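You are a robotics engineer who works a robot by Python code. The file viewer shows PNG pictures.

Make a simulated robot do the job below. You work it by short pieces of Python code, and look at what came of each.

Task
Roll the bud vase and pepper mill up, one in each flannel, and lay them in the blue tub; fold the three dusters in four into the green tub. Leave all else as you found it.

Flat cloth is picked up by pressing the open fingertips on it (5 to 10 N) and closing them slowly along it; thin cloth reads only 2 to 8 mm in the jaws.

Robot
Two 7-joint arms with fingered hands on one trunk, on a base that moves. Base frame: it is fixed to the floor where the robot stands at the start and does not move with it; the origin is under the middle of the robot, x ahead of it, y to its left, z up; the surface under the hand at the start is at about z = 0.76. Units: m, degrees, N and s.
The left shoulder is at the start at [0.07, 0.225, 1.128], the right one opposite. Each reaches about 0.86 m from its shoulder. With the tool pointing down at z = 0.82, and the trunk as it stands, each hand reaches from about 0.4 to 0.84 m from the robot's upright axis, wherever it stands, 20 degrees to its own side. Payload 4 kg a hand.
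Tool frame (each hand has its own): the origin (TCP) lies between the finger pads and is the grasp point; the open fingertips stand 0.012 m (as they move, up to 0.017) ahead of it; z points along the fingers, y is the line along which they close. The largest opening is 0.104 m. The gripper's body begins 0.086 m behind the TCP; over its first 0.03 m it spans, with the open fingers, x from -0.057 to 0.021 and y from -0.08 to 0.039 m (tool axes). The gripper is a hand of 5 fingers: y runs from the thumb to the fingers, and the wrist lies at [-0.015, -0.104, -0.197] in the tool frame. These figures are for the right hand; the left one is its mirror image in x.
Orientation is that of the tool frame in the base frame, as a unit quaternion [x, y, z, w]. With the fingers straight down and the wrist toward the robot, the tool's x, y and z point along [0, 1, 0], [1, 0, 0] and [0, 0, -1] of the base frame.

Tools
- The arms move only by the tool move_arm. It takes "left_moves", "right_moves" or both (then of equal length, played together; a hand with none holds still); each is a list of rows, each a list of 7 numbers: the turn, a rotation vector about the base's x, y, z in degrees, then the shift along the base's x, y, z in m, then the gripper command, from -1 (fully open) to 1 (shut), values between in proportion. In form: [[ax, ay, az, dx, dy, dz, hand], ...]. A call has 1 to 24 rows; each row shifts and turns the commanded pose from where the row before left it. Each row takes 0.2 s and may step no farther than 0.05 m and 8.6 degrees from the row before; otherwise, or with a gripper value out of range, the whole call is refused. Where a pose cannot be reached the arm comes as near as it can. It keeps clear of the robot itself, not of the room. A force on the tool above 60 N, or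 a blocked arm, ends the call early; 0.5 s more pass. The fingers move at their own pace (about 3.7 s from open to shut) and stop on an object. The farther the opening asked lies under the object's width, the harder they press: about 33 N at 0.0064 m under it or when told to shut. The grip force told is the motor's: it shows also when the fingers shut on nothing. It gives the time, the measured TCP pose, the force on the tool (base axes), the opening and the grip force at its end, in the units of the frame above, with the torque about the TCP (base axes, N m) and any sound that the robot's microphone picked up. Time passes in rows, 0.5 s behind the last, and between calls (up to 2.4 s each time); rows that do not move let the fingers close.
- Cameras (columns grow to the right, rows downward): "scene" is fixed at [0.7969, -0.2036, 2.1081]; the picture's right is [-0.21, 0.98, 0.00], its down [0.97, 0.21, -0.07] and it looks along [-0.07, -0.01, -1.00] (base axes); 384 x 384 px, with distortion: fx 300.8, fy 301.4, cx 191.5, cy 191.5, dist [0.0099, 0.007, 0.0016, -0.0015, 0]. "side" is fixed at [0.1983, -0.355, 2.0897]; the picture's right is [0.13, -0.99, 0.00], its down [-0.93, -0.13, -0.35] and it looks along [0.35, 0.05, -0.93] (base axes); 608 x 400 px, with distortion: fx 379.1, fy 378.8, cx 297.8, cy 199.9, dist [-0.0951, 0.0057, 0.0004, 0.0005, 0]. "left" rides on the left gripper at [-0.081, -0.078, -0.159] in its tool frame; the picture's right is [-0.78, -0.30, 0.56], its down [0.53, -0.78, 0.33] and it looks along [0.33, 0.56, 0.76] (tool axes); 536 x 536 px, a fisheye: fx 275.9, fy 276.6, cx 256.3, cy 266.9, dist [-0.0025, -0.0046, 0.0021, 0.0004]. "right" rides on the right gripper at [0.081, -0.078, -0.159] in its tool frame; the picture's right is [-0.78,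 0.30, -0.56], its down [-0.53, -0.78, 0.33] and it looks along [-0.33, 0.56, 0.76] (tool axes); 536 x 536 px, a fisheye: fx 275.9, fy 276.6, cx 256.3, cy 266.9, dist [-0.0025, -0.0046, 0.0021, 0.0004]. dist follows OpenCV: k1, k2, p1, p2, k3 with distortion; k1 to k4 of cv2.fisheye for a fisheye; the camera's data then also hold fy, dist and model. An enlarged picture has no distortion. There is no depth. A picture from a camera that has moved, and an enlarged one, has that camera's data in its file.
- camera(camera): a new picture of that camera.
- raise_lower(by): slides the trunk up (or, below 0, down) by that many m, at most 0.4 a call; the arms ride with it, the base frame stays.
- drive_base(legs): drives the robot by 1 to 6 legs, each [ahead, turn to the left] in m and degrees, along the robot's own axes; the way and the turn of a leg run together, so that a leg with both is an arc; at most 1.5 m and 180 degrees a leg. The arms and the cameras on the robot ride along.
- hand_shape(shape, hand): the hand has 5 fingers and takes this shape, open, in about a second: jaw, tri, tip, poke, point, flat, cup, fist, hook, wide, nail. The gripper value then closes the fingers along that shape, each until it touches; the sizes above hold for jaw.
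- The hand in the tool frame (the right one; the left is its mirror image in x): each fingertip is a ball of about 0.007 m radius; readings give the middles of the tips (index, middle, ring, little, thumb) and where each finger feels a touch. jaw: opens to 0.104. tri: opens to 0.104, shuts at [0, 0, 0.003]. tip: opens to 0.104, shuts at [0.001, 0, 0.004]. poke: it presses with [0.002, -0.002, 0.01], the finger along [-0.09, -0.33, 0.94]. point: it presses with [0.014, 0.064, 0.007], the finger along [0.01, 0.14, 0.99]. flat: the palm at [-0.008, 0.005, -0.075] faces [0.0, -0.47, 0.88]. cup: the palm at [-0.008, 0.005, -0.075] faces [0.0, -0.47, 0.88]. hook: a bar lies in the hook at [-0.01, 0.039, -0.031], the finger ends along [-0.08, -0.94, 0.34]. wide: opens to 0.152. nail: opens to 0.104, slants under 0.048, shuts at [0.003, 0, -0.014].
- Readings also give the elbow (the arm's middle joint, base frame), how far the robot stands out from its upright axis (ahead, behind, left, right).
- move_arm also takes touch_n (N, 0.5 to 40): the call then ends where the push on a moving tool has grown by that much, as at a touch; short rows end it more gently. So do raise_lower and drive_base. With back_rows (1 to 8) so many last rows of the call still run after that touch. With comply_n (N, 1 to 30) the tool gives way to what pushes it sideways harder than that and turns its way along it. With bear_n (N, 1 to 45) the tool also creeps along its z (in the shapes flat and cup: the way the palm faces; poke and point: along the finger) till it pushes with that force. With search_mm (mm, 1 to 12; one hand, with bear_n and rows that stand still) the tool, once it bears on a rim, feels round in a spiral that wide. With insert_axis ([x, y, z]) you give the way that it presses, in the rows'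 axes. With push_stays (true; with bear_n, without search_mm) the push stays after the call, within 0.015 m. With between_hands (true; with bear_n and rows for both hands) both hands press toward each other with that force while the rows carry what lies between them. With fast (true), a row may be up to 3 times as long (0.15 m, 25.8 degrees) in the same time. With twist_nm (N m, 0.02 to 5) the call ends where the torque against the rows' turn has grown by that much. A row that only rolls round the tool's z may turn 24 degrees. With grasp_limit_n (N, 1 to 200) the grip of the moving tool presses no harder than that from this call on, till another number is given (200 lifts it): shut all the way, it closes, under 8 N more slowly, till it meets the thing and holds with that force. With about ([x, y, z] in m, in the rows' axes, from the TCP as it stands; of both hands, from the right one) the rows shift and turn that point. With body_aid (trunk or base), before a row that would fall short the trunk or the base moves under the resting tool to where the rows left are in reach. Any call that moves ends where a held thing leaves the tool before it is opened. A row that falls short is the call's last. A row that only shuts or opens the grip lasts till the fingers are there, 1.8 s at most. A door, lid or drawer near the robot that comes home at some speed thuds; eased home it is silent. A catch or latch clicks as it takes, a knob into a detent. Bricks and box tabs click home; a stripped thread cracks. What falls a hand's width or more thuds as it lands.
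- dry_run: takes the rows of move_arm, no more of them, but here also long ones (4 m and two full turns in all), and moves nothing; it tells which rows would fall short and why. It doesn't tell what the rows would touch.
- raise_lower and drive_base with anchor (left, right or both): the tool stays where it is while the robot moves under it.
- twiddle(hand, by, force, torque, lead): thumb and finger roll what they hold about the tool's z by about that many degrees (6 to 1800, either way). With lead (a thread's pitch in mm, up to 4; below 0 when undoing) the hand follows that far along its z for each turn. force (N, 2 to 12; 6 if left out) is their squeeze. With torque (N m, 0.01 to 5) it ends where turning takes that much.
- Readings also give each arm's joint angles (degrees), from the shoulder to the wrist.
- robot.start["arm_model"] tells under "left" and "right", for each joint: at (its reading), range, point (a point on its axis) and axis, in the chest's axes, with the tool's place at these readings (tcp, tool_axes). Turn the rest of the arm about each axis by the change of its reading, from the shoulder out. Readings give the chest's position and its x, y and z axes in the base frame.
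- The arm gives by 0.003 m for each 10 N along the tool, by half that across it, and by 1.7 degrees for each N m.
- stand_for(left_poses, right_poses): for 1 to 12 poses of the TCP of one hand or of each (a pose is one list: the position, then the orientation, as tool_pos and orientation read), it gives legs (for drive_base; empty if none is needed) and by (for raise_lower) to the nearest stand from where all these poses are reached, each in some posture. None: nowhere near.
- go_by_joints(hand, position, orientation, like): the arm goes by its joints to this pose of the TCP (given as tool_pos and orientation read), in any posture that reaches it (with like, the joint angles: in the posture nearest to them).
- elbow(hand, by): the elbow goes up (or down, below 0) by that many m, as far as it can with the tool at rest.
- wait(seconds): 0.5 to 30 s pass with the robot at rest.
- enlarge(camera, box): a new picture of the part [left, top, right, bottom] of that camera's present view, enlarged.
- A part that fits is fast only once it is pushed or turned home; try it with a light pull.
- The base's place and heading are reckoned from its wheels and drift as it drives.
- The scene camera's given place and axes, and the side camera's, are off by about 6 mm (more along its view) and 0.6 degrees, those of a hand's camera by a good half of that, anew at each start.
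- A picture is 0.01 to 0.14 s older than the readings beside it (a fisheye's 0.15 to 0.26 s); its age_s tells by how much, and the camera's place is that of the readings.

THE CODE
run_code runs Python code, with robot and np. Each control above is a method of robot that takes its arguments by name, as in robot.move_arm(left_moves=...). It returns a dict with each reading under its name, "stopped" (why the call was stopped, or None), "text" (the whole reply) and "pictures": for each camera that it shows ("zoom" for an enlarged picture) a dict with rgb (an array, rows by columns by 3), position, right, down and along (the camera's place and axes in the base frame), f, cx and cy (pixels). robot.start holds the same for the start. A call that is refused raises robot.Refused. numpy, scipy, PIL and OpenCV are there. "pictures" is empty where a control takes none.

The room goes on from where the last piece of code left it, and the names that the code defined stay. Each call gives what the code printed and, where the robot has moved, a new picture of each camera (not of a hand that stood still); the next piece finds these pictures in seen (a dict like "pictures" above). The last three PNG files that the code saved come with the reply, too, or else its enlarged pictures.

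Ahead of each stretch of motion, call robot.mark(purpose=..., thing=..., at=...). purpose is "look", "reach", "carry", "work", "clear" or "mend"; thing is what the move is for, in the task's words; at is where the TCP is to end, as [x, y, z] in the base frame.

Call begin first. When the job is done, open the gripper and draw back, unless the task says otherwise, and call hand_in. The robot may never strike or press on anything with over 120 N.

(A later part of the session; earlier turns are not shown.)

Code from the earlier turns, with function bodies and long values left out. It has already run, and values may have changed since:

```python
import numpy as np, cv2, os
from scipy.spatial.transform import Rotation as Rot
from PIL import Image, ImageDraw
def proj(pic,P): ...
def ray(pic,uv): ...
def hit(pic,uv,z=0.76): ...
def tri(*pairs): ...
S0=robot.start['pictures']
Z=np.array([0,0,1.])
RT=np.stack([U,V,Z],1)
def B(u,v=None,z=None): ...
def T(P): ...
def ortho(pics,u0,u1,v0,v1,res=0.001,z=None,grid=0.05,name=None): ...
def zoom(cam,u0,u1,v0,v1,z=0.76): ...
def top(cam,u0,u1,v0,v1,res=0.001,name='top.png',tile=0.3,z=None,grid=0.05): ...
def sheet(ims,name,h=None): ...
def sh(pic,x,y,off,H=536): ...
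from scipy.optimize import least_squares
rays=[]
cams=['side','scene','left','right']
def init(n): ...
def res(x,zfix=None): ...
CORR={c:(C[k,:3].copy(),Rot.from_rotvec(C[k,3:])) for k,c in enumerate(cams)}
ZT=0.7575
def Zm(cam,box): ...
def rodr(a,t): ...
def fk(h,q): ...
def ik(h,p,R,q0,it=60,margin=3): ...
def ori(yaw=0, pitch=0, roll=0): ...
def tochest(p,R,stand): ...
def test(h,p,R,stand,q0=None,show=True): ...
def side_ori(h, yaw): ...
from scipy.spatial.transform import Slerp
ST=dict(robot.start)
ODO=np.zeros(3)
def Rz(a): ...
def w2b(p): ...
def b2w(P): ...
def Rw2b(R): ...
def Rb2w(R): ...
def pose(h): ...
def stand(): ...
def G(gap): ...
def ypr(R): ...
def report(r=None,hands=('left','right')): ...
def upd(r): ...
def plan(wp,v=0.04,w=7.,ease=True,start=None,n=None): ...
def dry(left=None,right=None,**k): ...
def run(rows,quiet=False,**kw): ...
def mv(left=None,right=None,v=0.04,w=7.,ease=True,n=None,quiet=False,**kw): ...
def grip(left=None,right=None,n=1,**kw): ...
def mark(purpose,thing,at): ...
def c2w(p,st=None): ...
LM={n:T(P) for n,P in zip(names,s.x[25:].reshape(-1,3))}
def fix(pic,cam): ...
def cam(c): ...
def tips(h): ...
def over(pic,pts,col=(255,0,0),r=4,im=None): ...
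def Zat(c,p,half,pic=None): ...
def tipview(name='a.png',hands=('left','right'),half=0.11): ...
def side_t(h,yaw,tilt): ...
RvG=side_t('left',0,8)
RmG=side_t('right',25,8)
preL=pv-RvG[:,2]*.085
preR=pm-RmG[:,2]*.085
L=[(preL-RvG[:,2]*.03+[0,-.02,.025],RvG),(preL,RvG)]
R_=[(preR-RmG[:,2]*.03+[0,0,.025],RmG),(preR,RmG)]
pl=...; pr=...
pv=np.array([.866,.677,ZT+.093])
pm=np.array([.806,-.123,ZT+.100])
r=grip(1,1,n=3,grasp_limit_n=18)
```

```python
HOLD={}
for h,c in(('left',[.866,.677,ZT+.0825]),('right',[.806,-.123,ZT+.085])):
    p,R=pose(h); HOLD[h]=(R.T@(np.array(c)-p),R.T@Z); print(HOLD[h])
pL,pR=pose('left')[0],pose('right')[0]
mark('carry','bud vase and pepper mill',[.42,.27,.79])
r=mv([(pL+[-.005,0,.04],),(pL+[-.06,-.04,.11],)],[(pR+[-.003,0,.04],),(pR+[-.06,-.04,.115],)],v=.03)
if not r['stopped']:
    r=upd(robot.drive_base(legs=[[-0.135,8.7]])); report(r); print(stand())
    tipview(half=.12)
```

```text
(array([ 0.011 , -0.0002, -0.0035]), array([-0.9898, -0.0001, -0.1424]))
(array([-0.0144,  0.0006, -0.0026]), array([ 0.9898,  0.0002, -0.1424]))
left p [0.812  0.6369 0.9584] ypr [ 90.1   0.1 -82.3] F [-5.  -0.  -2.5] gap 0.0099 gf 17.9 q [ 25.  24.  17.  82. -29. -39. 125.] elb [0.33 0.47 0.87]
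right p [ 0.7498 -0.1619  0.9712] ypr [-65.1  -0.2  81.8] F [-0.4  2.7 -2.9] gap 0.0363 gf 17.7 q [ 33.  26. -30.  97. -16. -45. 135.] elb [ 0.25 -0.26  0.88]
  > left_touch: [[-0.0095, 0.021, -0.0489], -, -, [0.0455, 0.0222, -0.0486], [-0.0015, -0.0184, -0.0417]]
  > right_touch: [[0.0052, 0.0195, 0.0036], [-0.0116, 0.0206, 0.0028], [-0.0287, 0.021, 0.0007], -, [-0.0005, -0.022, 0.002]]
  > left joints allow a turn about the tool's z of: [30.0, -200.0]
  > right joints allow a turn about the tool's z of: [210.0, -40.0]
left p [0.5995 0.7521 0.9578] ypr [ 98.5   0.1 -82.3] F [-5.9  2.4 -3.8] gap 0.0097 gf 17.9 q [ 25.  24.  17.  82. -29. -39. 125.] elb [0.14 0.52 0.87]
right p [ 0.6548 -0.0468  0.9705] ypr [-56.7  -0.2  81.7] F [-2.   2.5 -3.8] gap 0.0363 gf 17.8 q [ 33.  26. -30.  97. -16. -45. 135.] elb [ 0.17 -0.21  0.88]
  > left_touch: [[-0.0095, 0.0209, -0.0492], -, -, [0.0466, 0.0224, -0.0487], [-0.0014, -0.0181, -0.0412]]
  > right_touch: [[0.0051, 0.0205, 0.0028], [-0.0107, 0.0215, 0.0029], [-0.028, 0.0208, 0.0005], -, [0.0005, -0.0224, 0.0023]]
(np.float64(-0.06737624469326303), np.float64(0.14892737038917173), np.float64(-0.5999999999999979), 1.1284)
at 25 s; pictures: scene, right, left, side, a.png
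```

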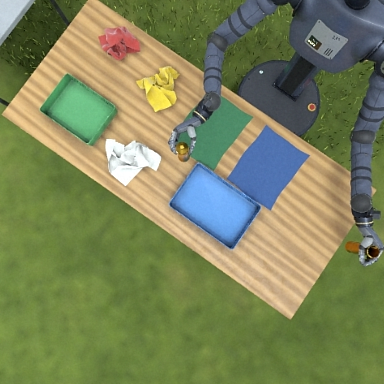

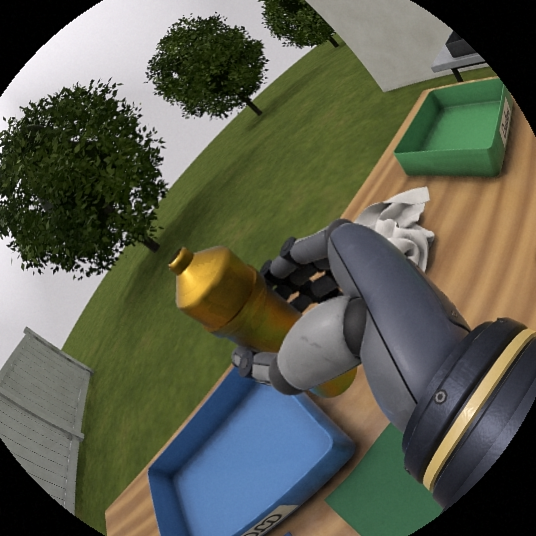

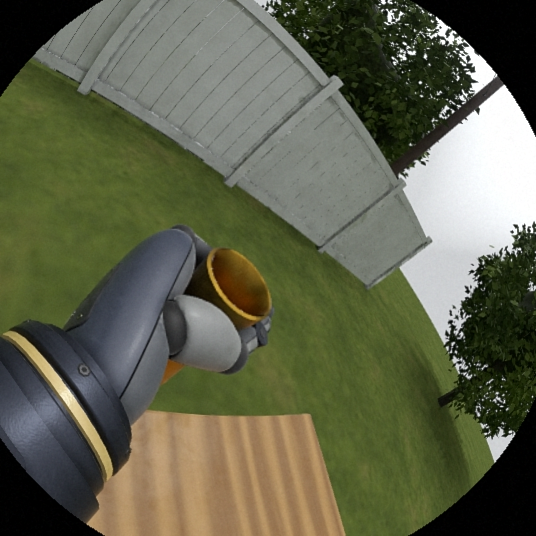

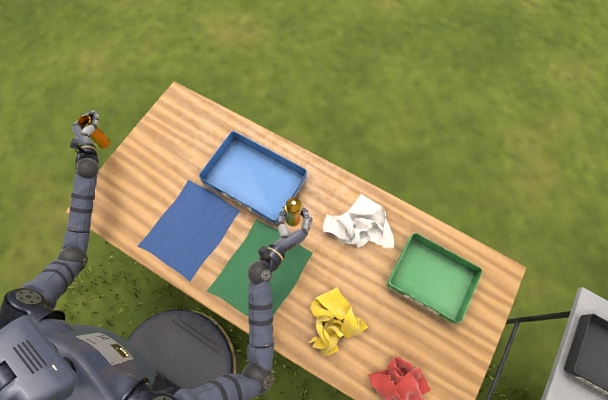

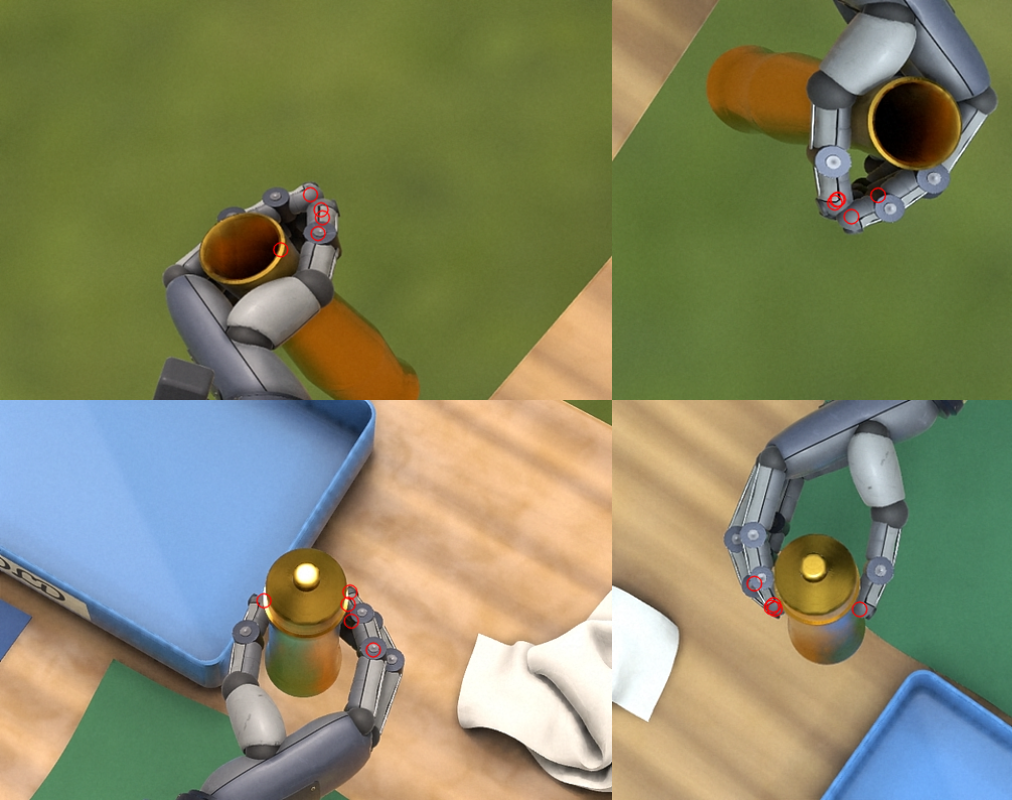

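```python
p,R=pose('left')
za=Zat('side',p+[-.04,0,-.04],.11); zb=Zat('scene',p+[-.04,0,-.04],.11); zc=cam('left')
sheet([za['rgb'],zb['rgb'],zc['rgb']],'a.png',536)
print(ST['left_fingertips'])
```

```text
[[-0.0064, 0.0059, 0.0027], [0.0108, 0.005, 0.0007], [0.0278, 0.0152, -0.001], [0.0434, 0.0409, -0.0119], [-0.0017, -0.0019, -0.0015]]
at 25 s; pictures: a.png
```

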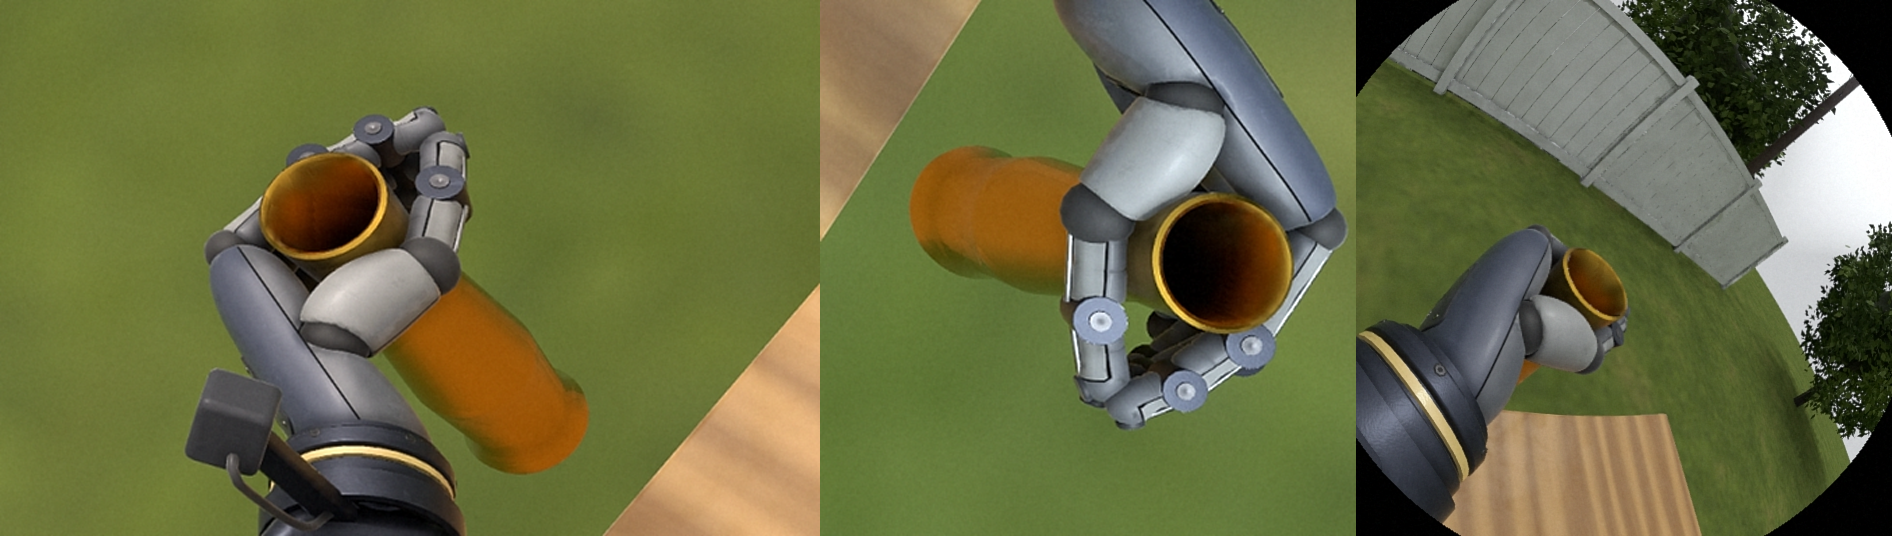

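```python
Pt,e=tri((za,sh(za,324,206,0)),(zb,sh(zb,1222,263,820)),(zc,[1596-1356,286])); print(T(Pt),e,R.T@(T(Pt)-p))
Pb,e=tri((za,sh(za,527,418,0)),(zb,sh(zb,975,212,820))); print(T(Pb),e,R.T@(T(Pb)-p)); print(np.linalg.norm(Pt-Pb))
Pt2,e=tri((za,sh(za,324,206,0)),(zb,sh(zb,1222,263,820))); print(T(Pt2),e)
def circ(c,a,r,n=24):
    a=a/np.linalg.norm(a); x=np.cross(a,[.3,.5,.8]); x/=np.linalg.norm(x); y=np.cross(a,x); t=np.linspace(0,2*np.pi,n,endpoint=False)
    return c+r*(np.outer(np.cos(t),x)+np.outer(np.sin(t),y))
a=T(Pt)-T(Pb); pts=np.vstack([circ(T(Pt),a,.022),circ(T(Pb),a,.023),tips('left')])
sheet([over(z,pts,r=2) for z in(za,zb,zc)],'a.png',536)
```

```text
[0.5508 0.7429 0.9881] [0.001712601565257793, 0.0018571139564847994, 0.0034603094613510892] [-0.0234 -0.0018 -0.0532]
[0.5501 0.7488 0.8262] [0.00025246707424679044, 0.0002524670742467525] [ 0.137   0.0038 -0.0312]
0.16202798435070453
[0.5501 0.7455 0.9873] [1.1129389772101798e-05, 1.1129389771919328e-05]
at 25 s; pictures: a.png
```

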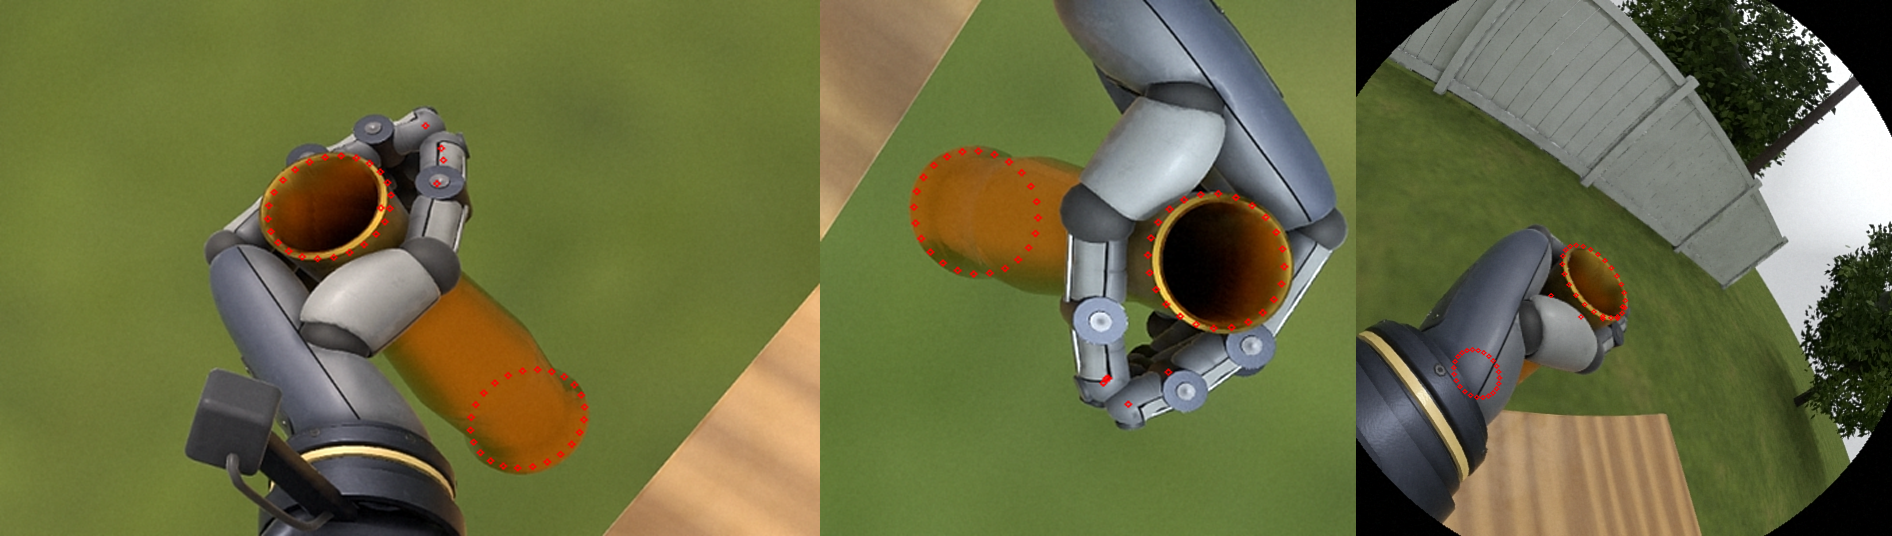

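```python
def rotx(a): return Rot.from_euler('x',a,degrees=True).as_matrix()
def mid(R0,R1,t): return Slerp([0,1],Rot.from_matrix([R0,R1]))(t).as_matrix()
RvL=Rz(-1.3)@rotx(-9)@ori(0); RmL=rotx(-8.2)@ori(0)
print(RvL@np.array([.137,.003,-.031]),RvL@np.array([-.023,-.001,-.053]),RmL@HOLD['right'][1],RmL@HOLD['right'][0])
pL,RL=pose('left'); pR,RR=pose('right')
L=[([.53,.60,.955],mid(RL,RvL,.3)),([.44,.30,.89],mid(RL,RvL,.9)),([.423,.221,.81],RvL)]
R_=[([.59,-.06,.96],mid(RR,RmL,.3)),([.46,-.06,.90],mid(RR,RmL,.9)),([.425,-.05,.85],RmL)]
r=dry(L,R_,v=.032,w=6)
```

```text
[0.0062 0.1401 0.0092] [-0.0013 -0.0144  0.0559] [ 0.0002  1.     -0.0002] [ 0.0006 -0.0139  0.0047]
23 rows: every row is in reach
left fingertips at the last pose, as now bent (base frame): [[0.477, 0.032, 0.809], [0.483, 0.048, 0.808], [0.499, 0.059, 0.808], [0.53, 0.064, 0.816], [0.472, 0.04, 0.812]]
right fingertips at the last pose, as now bent (base frame): [[0.397, -0.216, 0.846], [0.391, -0.23, 0.848], [0.385, -0.246, 0.855], [0.393, -0.262, 0.868], [0.347, -0.2, 0.848]]
at 25 s; pictures: scene, side
```

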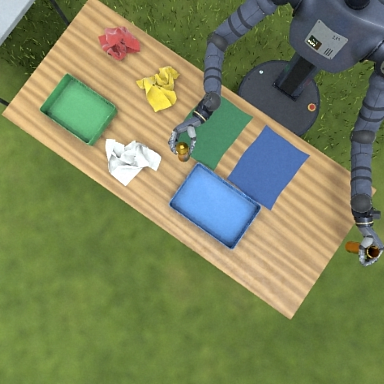

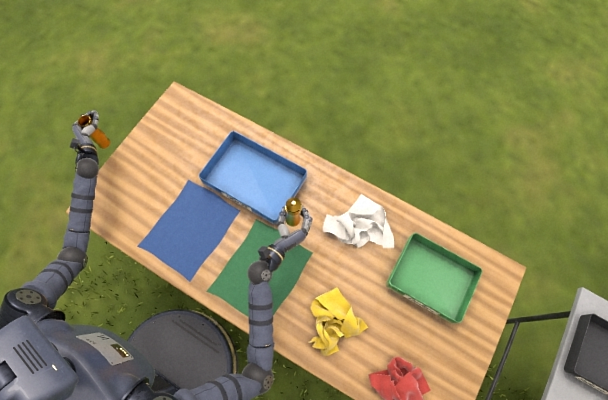

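```python
RvL=Rz(1.2)@rotx(-9)@ori(0)
L=[([.53,.60,.955],mid(RL,RvL,.3)),([.44,.30,.89],mid(RL,RvL,.9)),([.423,.221,.805],RvL)]
mark('carry','bud vase',[.423,.221,.772])
r=mv(L,R_,v=.032,w=6)
tipview(half=.15)
```

```text
left p [0.4219 0.2208 0.8053] ypr [ 1.5 -0.1 -9.1] F [-1.6  2.6 -0.8] gap 0.0088 gf 18.2 q [ 34.  29. -51. 120.  18. -89.  63.] elb [0.18 0.52 0.89]
right p [ 0.4241 -0.0492  0.8509] ypr [-0.1 -0.1 -8.2] F [ 1.2  0.7 -3.1] gap 0.0352 gf 17.3 q [ 56.  49. -67. 125.  33. -91.  63.] elb [ 0.19 -0.32  1.01]
  > left_touch: [[-0.0096, 0.021, -0.0504], -, -, -, [-0.0009, -0.0173, -0.0401]]
  > right_touch: [[0.0045, 0.0205, 0.0028], [-0.0124, 0.0199, 0.0041], [-0.0267, 0.0204, 0.0017], -, [0.0005, -0.0216, 0.0021]]
  > left joints allow a turn about the tool's z of: [230.0, -40.0]
  > right joints allow a turn about the tool's z of: [100.0, -230.0]
at 31 s; pictures: scene, right, left, side, a.png
```

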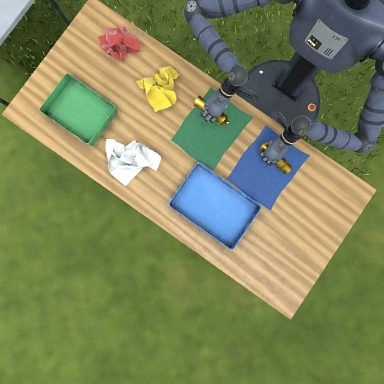

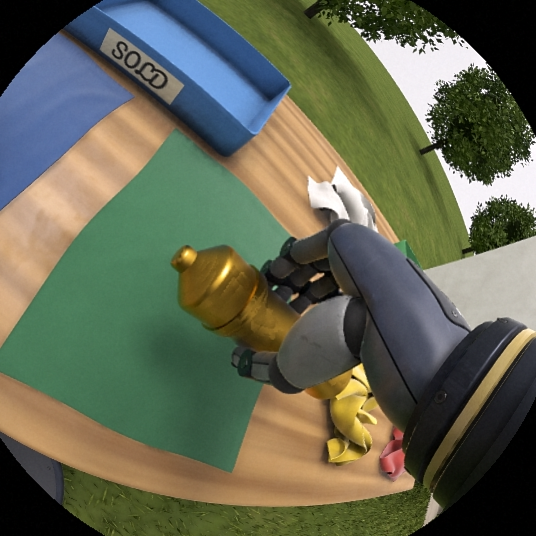

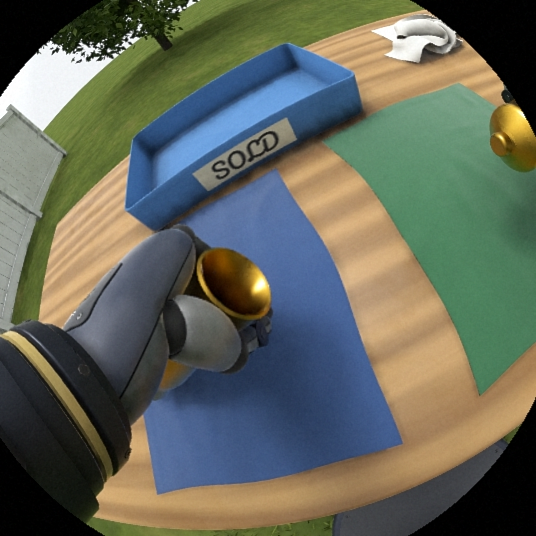

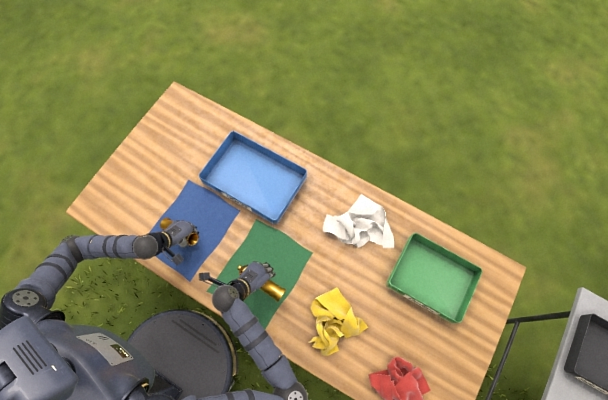

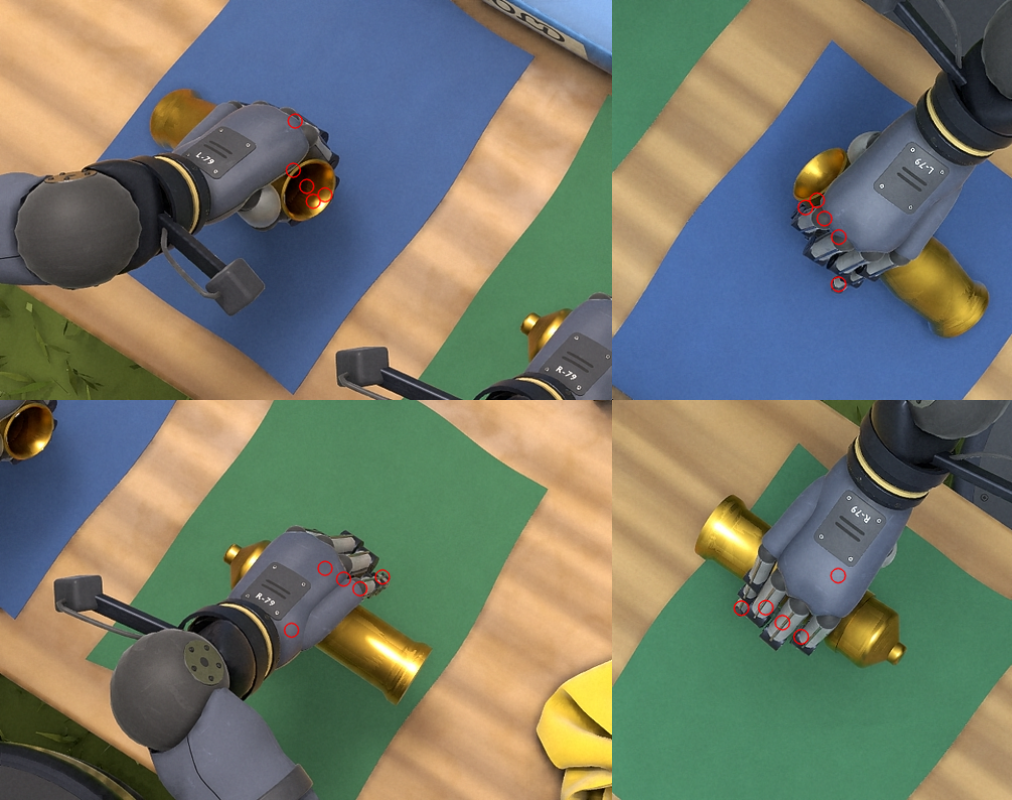

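```python
OBS=[]  # (cam, stand id, tool R (reported, table axes), origin, dir (reported, table axes), name)
for c,n,d in rays:
    Rt=RT.T@Rot.from_quat(robot.start[c+'_orientation']).as_matrix() if c in('left','right') else None
    OBS.append((c,0,Rt,T(S0[c]['position']),T(d),n))
SID=1
def rawcam(c): return robot.camera(camera=c)['pictures'][c]
def subpix(pic,uv,win=4):
    lab=cv2.cvtColor(np.ascontiguousarray(pic['rgb']),cv2.COLOR_RGB2LAB).astype(np.float32)
    x,y=int(round(uv[0])),int(round(uv[1])); pa=lab[max(0,y-6):y+7,max(0,x-6):x+7].reshape(-1,3); w=np.linalg.svd(pa-pa.mean(0))[2][0]
    g=np.ascontiguousarray(lab@w.astype(np.float32)); c=np.array([[uv]],np.float32)
    return cv2.cornerSubPix(g,c,(win,win),(-1,-1),(3,40,.001))[0,0]
def addobs(c,pic,pts,refine=True):
    Rt=RT.T@Rot.from_quat(ST[c+'_orientation']).as_matrix() if c in('left','right') else None
    for n,uv in pts.items():
        q=subpix(pic,uv) if refine else np.array(uv,float)
        if np.linalg.norm(q-uv)>3: q=np.array(uv,float)
        OBS.append((c,SID,Rt,T(pic['position']),T(ray(pic,np.array([q]))[0]),n))
pl,pr=rawcam('left'),rawcam('right')
addobs('left',pl,dict(bFR=(277,170),gFL=(325,143),gFR=(460,84),gNL=(479,395),bNR=(402,443),bNL=(157,493)))
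addobs('right',pr,dict(bFR=(133,98),gFL=(175,128),gNR=(233,472)))
ODOS={0:np.zeros(3)}; MOUNT={'left':np.zeros(6),'right':np.zeros(6)}
def bundle(zfix=None):
    global ODO,ZT
    nm=sorted({o[5] for o in OBS}); sids=sorted({o[1] for o in OBS if o[1]>0 and o[2] is not None})
    ns=len(sids)
    def unpack(x): return x[:24].reshape(4,6),x[24],{0:np.zeros(3),**{s:x[25+3*i:28+3*i] for i,s in enumerate(sids)}},x[25+3*ns:].reshape(-1,3)
    def res(x):
        C,zt,od,Ps=unpack(x); r=[]; RC=[Rot.from_rotvec(C[k,3:]).as_matrix() for k in range(4)]
        for c,sid,Rt,o,d,n in OBS:
            k=cams.index(c)
            if Rt is None: o=o+C[k,:3]; d=RC[k]@d
            else:
                o=o+Rt@C[k,:3]; d=Rt@RC[k]@Rt.T@d; q=od[sid]; M=rodr([0,0,1],np.radians(q[2])); o=M@o+[q[0],q[1],0]; d=M@d
            w=Ps[nm.index(n)]-o; r+=list((w-d*(w@d))/0.0011)
        for k in range(4):
            s=1 if k<2 else .55
            r+=list(C[k,:3]/(np.array([.004,.004,.008 if k<2 else .005])*s))+list(C[k,3:]/np.radians(.4*s))
        prev=np.zeros(3)
        for s in sids: r+=list((od[s]-prev)/[.01,.01,1]); prev=od[s]
        for i,n in enumerate(nm):
            if n[0] in 'bg': r.append((Ps[i,2]-zt-.002)/.0005)
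            elif n[0]=='t': r.append((Ps[i,2]-zt)/.001)
            elif n[0] in 'yw': r.append((Ps[i,2]-zt-.003)/.004)
        r.append((zt-(zfix or .76))/(.0005 if zfix else .01))
        return np.array(r)
    x0=np.r_[np.zeros(24),.76,np.zeros(3*ns),np.concatenate([LM[n] for n in nm])]
    s=least_squares(res,x0); C,zt,od,Ps=unpack(s.x); print('cost',s.cost,'zt',zt)
    for k,c in enumerate(cams):
        print(c,C[k,:3],np.degrees(C[k,3:]))
        if k<2: CORR[c]=(B(C[k,:3]),Rot.from_rotvec(B(C[k,3:])))
        else: MOUNT[c]=C[k].copy()
    for n,P in zip(nm,Ps): LM[n]=P
    ODOS.update(od); print(od)
    if SID in od: ODO=od[SID].copy()
    ZT=zt
def fix(pic,cam):
    p=dict(pic)
    if cam in('side','scene'):
        dp,R=CORR[cam]; p['position']=pic['position']+dp
        for k in('right','down','along'): p[k]=R.apply(pic[k])
    else:
        Rt=Rot.from_quat(ST[cam+'_orientation']).as_matrix(); m=MOUNT[cam]; M=Rz(ODO[2])@Rt@Rot.from_rotvec(m[3:]).as_matrix()@Rt.T
        p['position']=B(b2w(pic['position']+Rt@m[:3]))
        for k in('right','down','along'): p[k]=M@pic[k]
    return p
bundle()
for n in LM: print(n,LM[n])
p,R=pose('left'); print(p)
za=Zat('side',p+[0,.06,.03],.12); zb=Zat('scene',p+[0,.06,.03],.12); zc=cam('left')
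Pt=p+R@[-.023,-.001,-.053]; Pb=p+R@[.137,.003,-.031]
a=Pt-Pb; pts=np.vstack([circ(Pt,a,.022),circ(Pb,a,.023),tips('left')])
sheet([over(z,pts,r=2) for z in(za,zb,zc)],'a.png',536)
```

```text
cost 20.01607064841784 zt 0.7571053664012058
side [-0.0019 -0.0008 -0.0007] [-0.4533 -0.1     0.1478]
scene [ 0.001  -0.0022  0.0093] [-0.1255 -0.392   0.2457]
left [-0.0012  0.0003 -0.0039] [-0.1515 -0.1189  0.193 ]
right [0.0017 0.0002 0.0047] [-0.0124  0.1415  0.1113]
{0: array([0., 0., 0.]), 1: array([-0.0024,  0.0006, -0.2197])}
bFL [0.6105 0.3996 0.7592]
bFR [0.6076 0.1562 0.7589]
bNL [0.2999 0.4057 0.7592]
bNR [0.2969 0.1627 0.7591]
gFL [0.6112 0.0884 0.759 ]
gFR [ 0.6091 -0.1543  0.7592]
gNL [0.3007 0.0954 0.7591]
gNR [ 0.2976 -0.1478  0.7591]
mill [ 0.8049 -0.1254  0.9271]
tFL [0.9543 0.7397 0.7569]
tFR [ 0.9579 -0.8592  0.7568]
tNL [0.2561 0.7375 0.7571]
vase [0.8672 0.6753 0.9237]
wL [ 0.7625 -0.1264  0.7596]
wR [ 0.7734 -0.3965  0.7596]
wT [ 0.898  -0.1983  0.76  ]
yR [ 0.4785 -0.4427  0.7648]
yT [ 0.5443 -0.2867  0.7635]
[0.4204 0.2198 0.8053]
at 31 s; pictures: a.png
```

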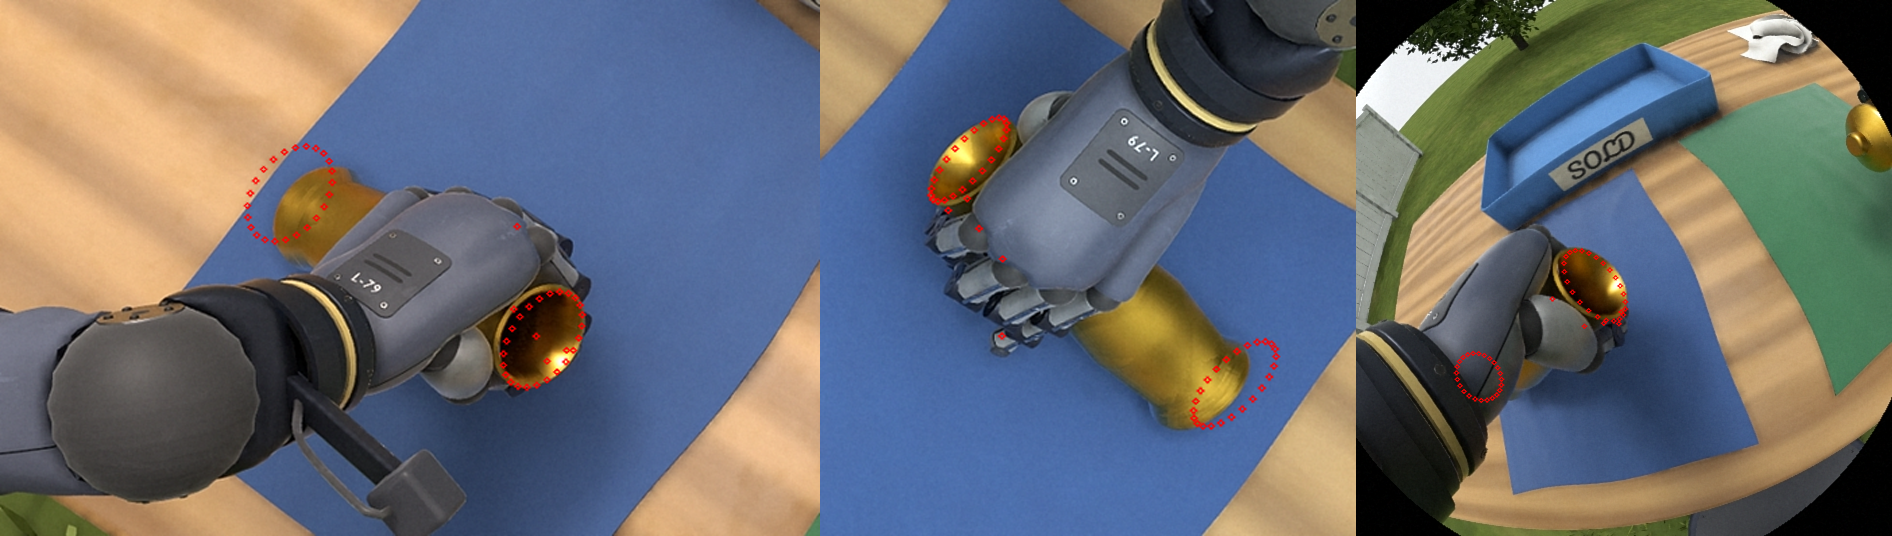

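```python
zb2=Zat('scene',[.425,.33,.78],.06); za2=Zat('side',[.425,.33,.78],.06)
Pb,e=tri((za,sh(za,318,212,0)),(zb,sh(zb,1203,379,820))); print(T(Pb),e,R.T@(T(Pb)-p),np.linalg.norm(T(Pb)-Pt),Pt)
Pb=T(Pb); a=Pt-Pb; pts=np.vstack([circ(Pb,a,.023)])
sheet([over(z,pts,r=2) for z in(za2,zb2)],'a.png',536)
_=top('scene',.25,.65,-.2,.45,.0007,'b.png',tile=.35)
```

```text
[0.4212 0.3511 0.798 ] [0.00047206891187592185, 0.0004720689118758784] [ 0.1308  0.0038 -0.0136] 0.15883681882525016 [0.4198 0.2054 0.8613]
at 31 s; pictures: a.png, b.png
```

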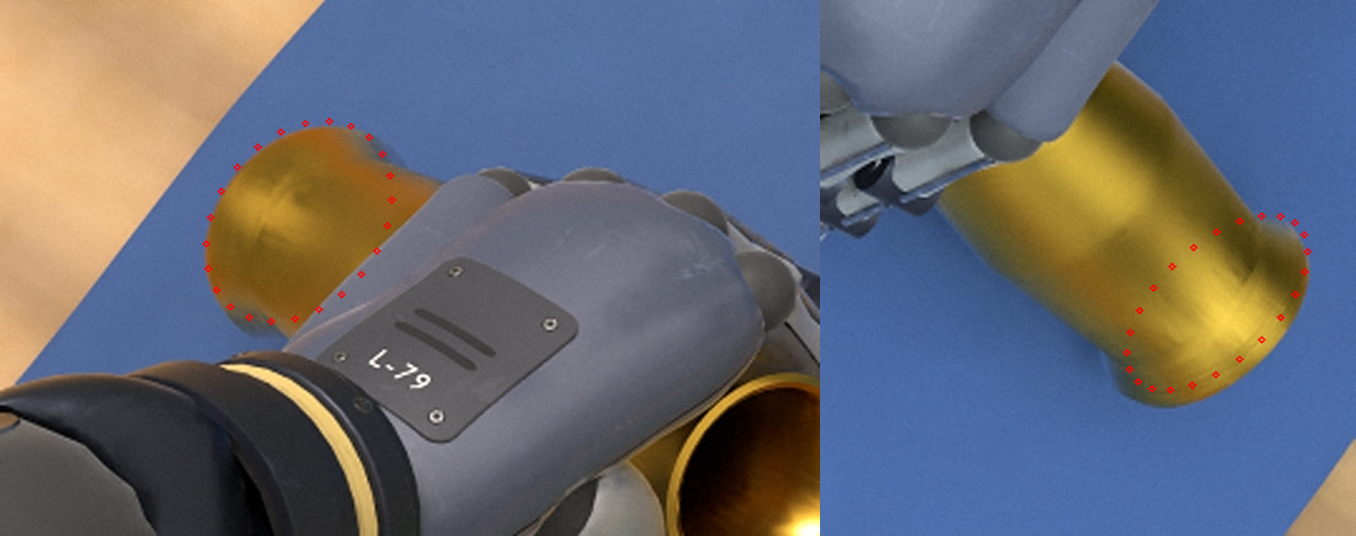

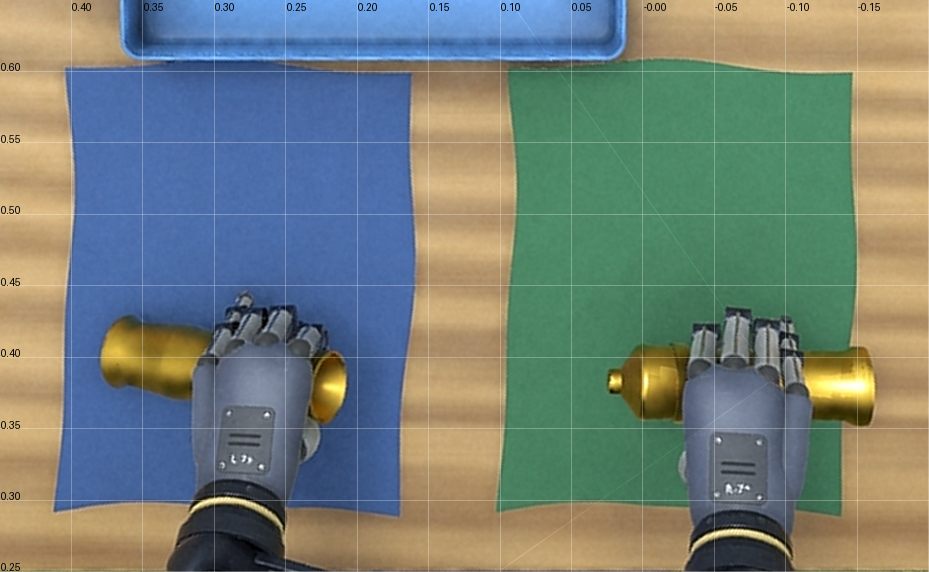

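```python
def zoom(c,u0,u1,v0,v1,z=0.76):
    pic=S0[c]
    q=proj(pic,B(np.array([[u,v,z] for u in (u0,u1) for v in (v0,v1)])))
    h,w=pic['rgb'].shape[:2]
    return Zm(c,[max(0,int(q[:,0].min())-2),max(0,int(q[:,1].min())-2),min(w,int(q[:,0].max())+3),min(h,int(q[:,1].max())+3)])
mark('carry','bud vase',[.421,.221,.773])
r=mv([([.421,.221,.7735],RvL)],v=.006,touch_n=8)
print(tips('left'))
mark('clear','bud vase',[.421,.221,.774])
r=run({'left':np.array([[0,0,0,0,0,0,G(g)] for g in np.arange(.014,.075,.005)])})
print(tips('left'))
tipview(hands=('left',),half=.15)
```

```text
left p [0.4206 0.2212 0.7741] ypr [ 0.7 -0.1 -8.7] F [-3.8 -2.1  1.5] gap 0.0097 gf 12.7 q [ 31.  30. -52. 117.  16. -84.  63.] elb [0.16 0.52 0.88]
  > left_touch: [[-0.0095, 0.0202, -0.049], -, -, [0.0459, 0.0221, -0.0484], [-0.0075, -0.0184, -0.0595]]
  > right_touch: [[0.0057, 0.0199, 0.0033], [-0.0112, 0.02, 0.0028], [-0.0279, 0.0194, 0.0007], -, [0.0004, -0.0229, 0.0025]]
  > left joints allow a turn about the tool's z of: [230.0, -40.0]
[[0.425  0.2148 0.7723]
 [0.4261 0.2324 0.7709]
 [0.4298 0.2485 0.771 ]
 [0.4595 0.2645 0.7796]
 [0.417  0.2201 0.774 ]]
left p [0.421  0.2213 0.7745] ypr [ 0.7 -0.1 -8.9] F [-3.9 -0.7  0.9] gap 0.0781 gf 0.2 q [ 31.  30. -52. 117.  16. -84.  63.] elb [0.16 0.52 0.88]
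  > right_touch: [[0.0064, 0.02, 0.0027], [-0.0108, 0.0195, 0.0034], [-0.028, 0.0197, 0.0015], -, [0.0003, -0.0236, 0.0019]]
  > left joints allow a turn about the tool's z of: [230.0, -40.0]
[[0.4653 0.2152 0.7701]
 [0.4648 0.2323 0.7687]
 [0.4656 0.2495 0.7705]
 [0.4669 0.2659 0.7823]
 [0.3766 0.22   0.77  ]]
at 37 s; pictures: scene, left, side, a.png
```

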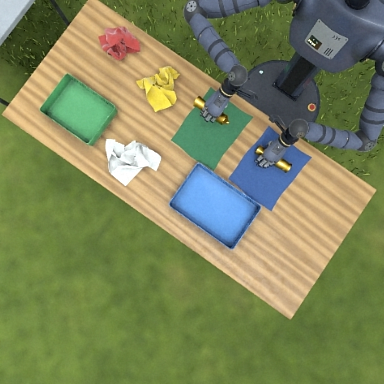

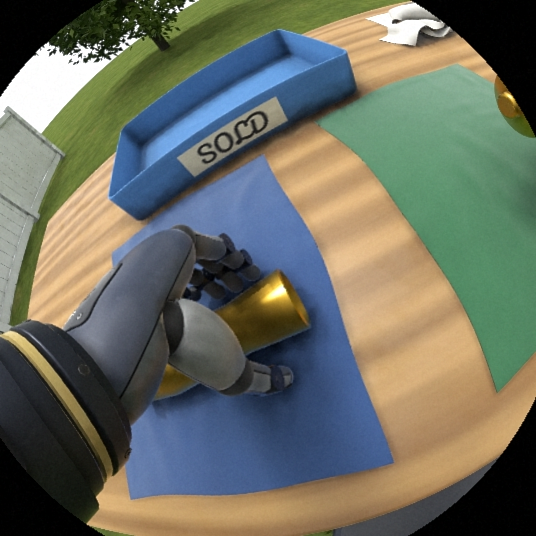

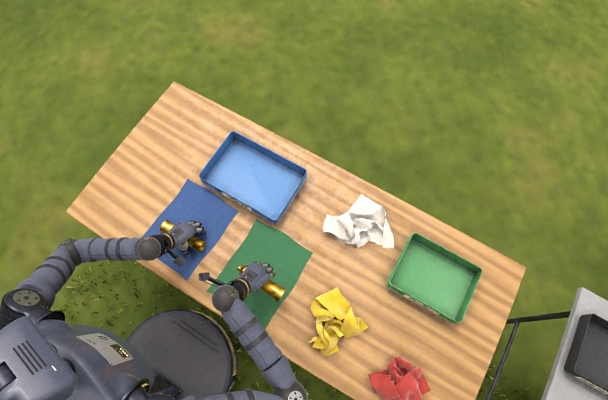

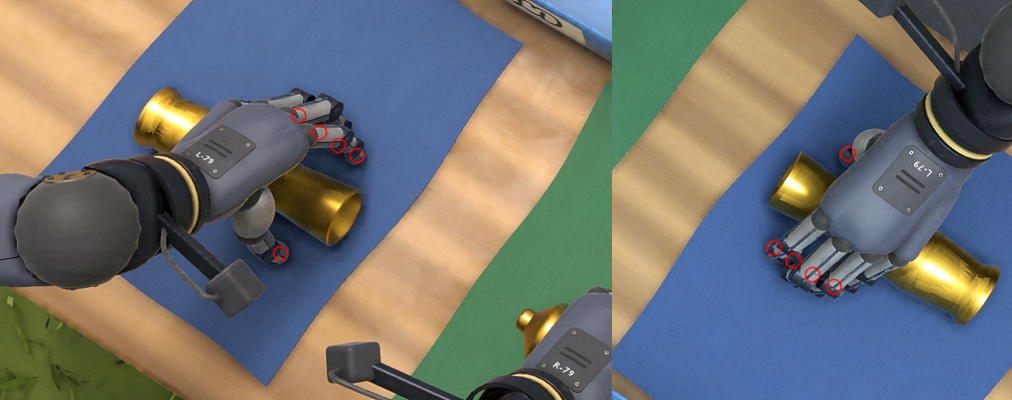

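```python
mark('carry','pepper mill',[.421,-.016,.781])
L=[([.42,.222,.84],),([.35,.35,.85],ori(-25),G(.04))]
R_=[([.422,-.035,.83],RmL),([.422,-.015,.795],RmL)]
L[0]=([.42,.222,.84],None,G(.075))
r=mv(L,R_,v=.025,quiet=True)
r=mv(right=[([.422,-.015,.776],RmL)],v=.004,touch_n=6)
print(pose('right')[0]+RmL@HOLD['right'][0])
_=top('side',.22,.66,-.2,.47,.0007,'b.png',tile=.35)
```

```text
STOPPED: stopped in row 7 (right hand): the force on the tool changed by as much as was asked; the commanded pose now lies on the row's line, as far along as the tool got
right p [ 0.4223 -0.0142  0.7831] ypr [ 0.2  0.  -8.2] F [ 1.6  0.  -1.8] gap 0.0356 gf 17.7 q [ 51.  42. -73. 119.  23. -87.  67.] elb [ 0.2  -0.29  0.97]
  > right_touch: [[0.0058, 0.0193, 0.0031], [-0.0106, 0.02, 0.0026], [-0.0275, 0.0201, 0.0014], -, [0.0014, -0.0226, 0.002]]
  > right joints allow a turn about the tool's z of: [40.0, -230.0]
  > stopped in row 7 (right hand): the force on the tool changed by as much as was asked; the commanded pose now lies on the row's line, as far along as the tool got
[ 0.4228 -0.0281  0.7878]
at 42 s; pictures: scene, right, left, side, b.png
```

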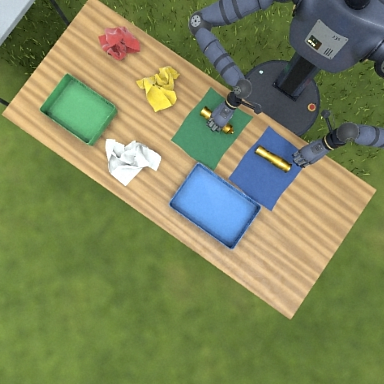

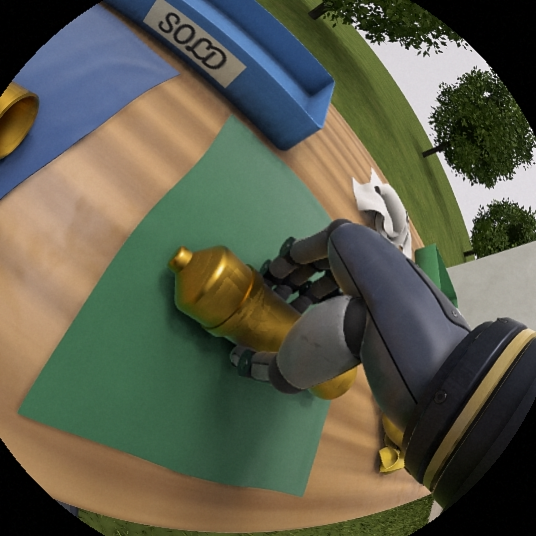

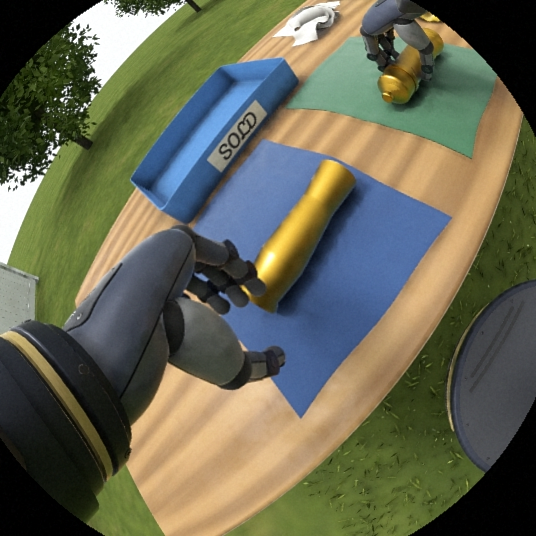

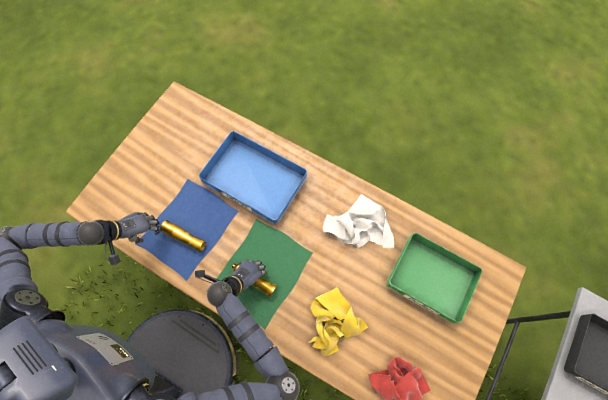

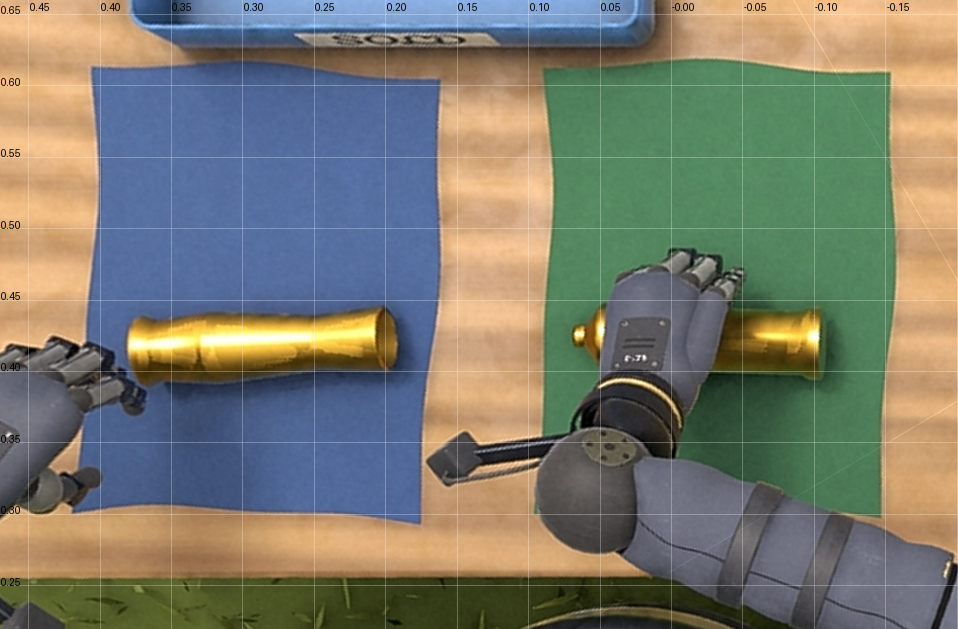

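```python
print(ST['left_fingertips'],ST['left_finger_gap'])
mark('clear','pepper mill',[.42,-.014,.85])
r=run({'right':np.array([[0,0,0,0,0,0,G(g)] for g in (.042,.046,.051,.056,.061,.066,.07)])},quiet=True)
PL=np.array([.332,.375,ZT]); PR=np.array([.326,.21,ZT])
oL,oR=ori(-20,2),ori(20,2)
L=[([.345,.365,.84],oL,G(.032)),([.337,.375,.82],oL),(PL+[0,0,.03],oL)]
R_=[([.42,-.012,.845],None,G(.07)),([.34,.17,.845],oR,G(.032)),(PR+[0,0,.03],oR)]
r=dry(L,R_,v=.03)
if 'every row is in reach' in r['text']:
    mark('reach','blue flannel',PR)
    r=mv(L,R_,v=.03)
    print(ST['left_fingertips'],ST['right_fingertips']); print(tips('left'),tips('right'))
```

```text
[[-0.006, 0.0276, 0.0036], [0.0113, 0.0276, 0.0038], [0.0276, 0.0278, 0.0008], [0.0425, 0.0295, -0.0123], [-0.0004, -0.0286, 0.0029]] 0.0385
13 rows: every row is in reach
left fingertips at the last pose, as now bent (base frame): [[0.468, 0.194, 0.784], [0.48, 0.207, 0.784], [0.492, 0.219, 0.788], [0.503, 0.229, 0.8], [0.432, 0.236, 0.783]]
right fingertips at the last pose, as now bent (base frame): [[0.426, 0.071, 0.784], [0.426, 0.054, 0.784], [0.425, 0.037, 0.788], [0.425, 0.023, 0.801], [0.341, 0.069, 0.782]]
left p [0.332  0.3749 0.7866] ypr [-20.1   1.9   0. ] F [-2.2  0.5 -0.2] gap 0.0334 gf 0.0 q [ 12.  68. -39. 136.  31. -58.  44.] elb [0.05 0.68 1.  ]
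right p [0.3259 0.2103 0.7869] ypr [19.7  1.9 -0.1] F [ 0.3  0.7 -0.3] gap 0.0317 gf 0.0 q [ 50.  15. -84. 119.  15. -92.  71.] elb [ 0.24 -0.15  0.92]
  > left joints allow a turn about the tool's z of: [230.0, -60.0]
  > right joints allow a turn about the tool's z of: [30.0, -240.0]
[[-0.0066, 0.0225, 0.0036], [0.0111, 0.0227, 0.0044], [0.0285, 0.0226, -0.0003], [0.0437, 0.0258, -0.0114], [0.0004, -0.0239, 0.0029]] [[0.0057, 0.0225, 0.0043], [-0.0108, 0.0229, 0.0045], [-0.0281, 0.0236, -0.0003], [-0.0425, 0.0267, -0.0119], [0.0003, -0.0245, 0.0027]]
[[0.3509 0.3609 0.7837]
 [0.3572 0.3775 0.783 ]
 [0.363  0.3939 0.7877]
 [0.3709 0.4072 0.7989]
 [0.3098 0.3835 0.7829]] [[0.3453 0.2233 0.7834]
 [0.3512 0.2079 0.7832]
 [0.3575 0.1918 0.7881]
 [0.3649 0.1792 0.7998]
 [0.3028 0.2024 0.7834]]
at 48 s; pictures: scene, right, left, side
```

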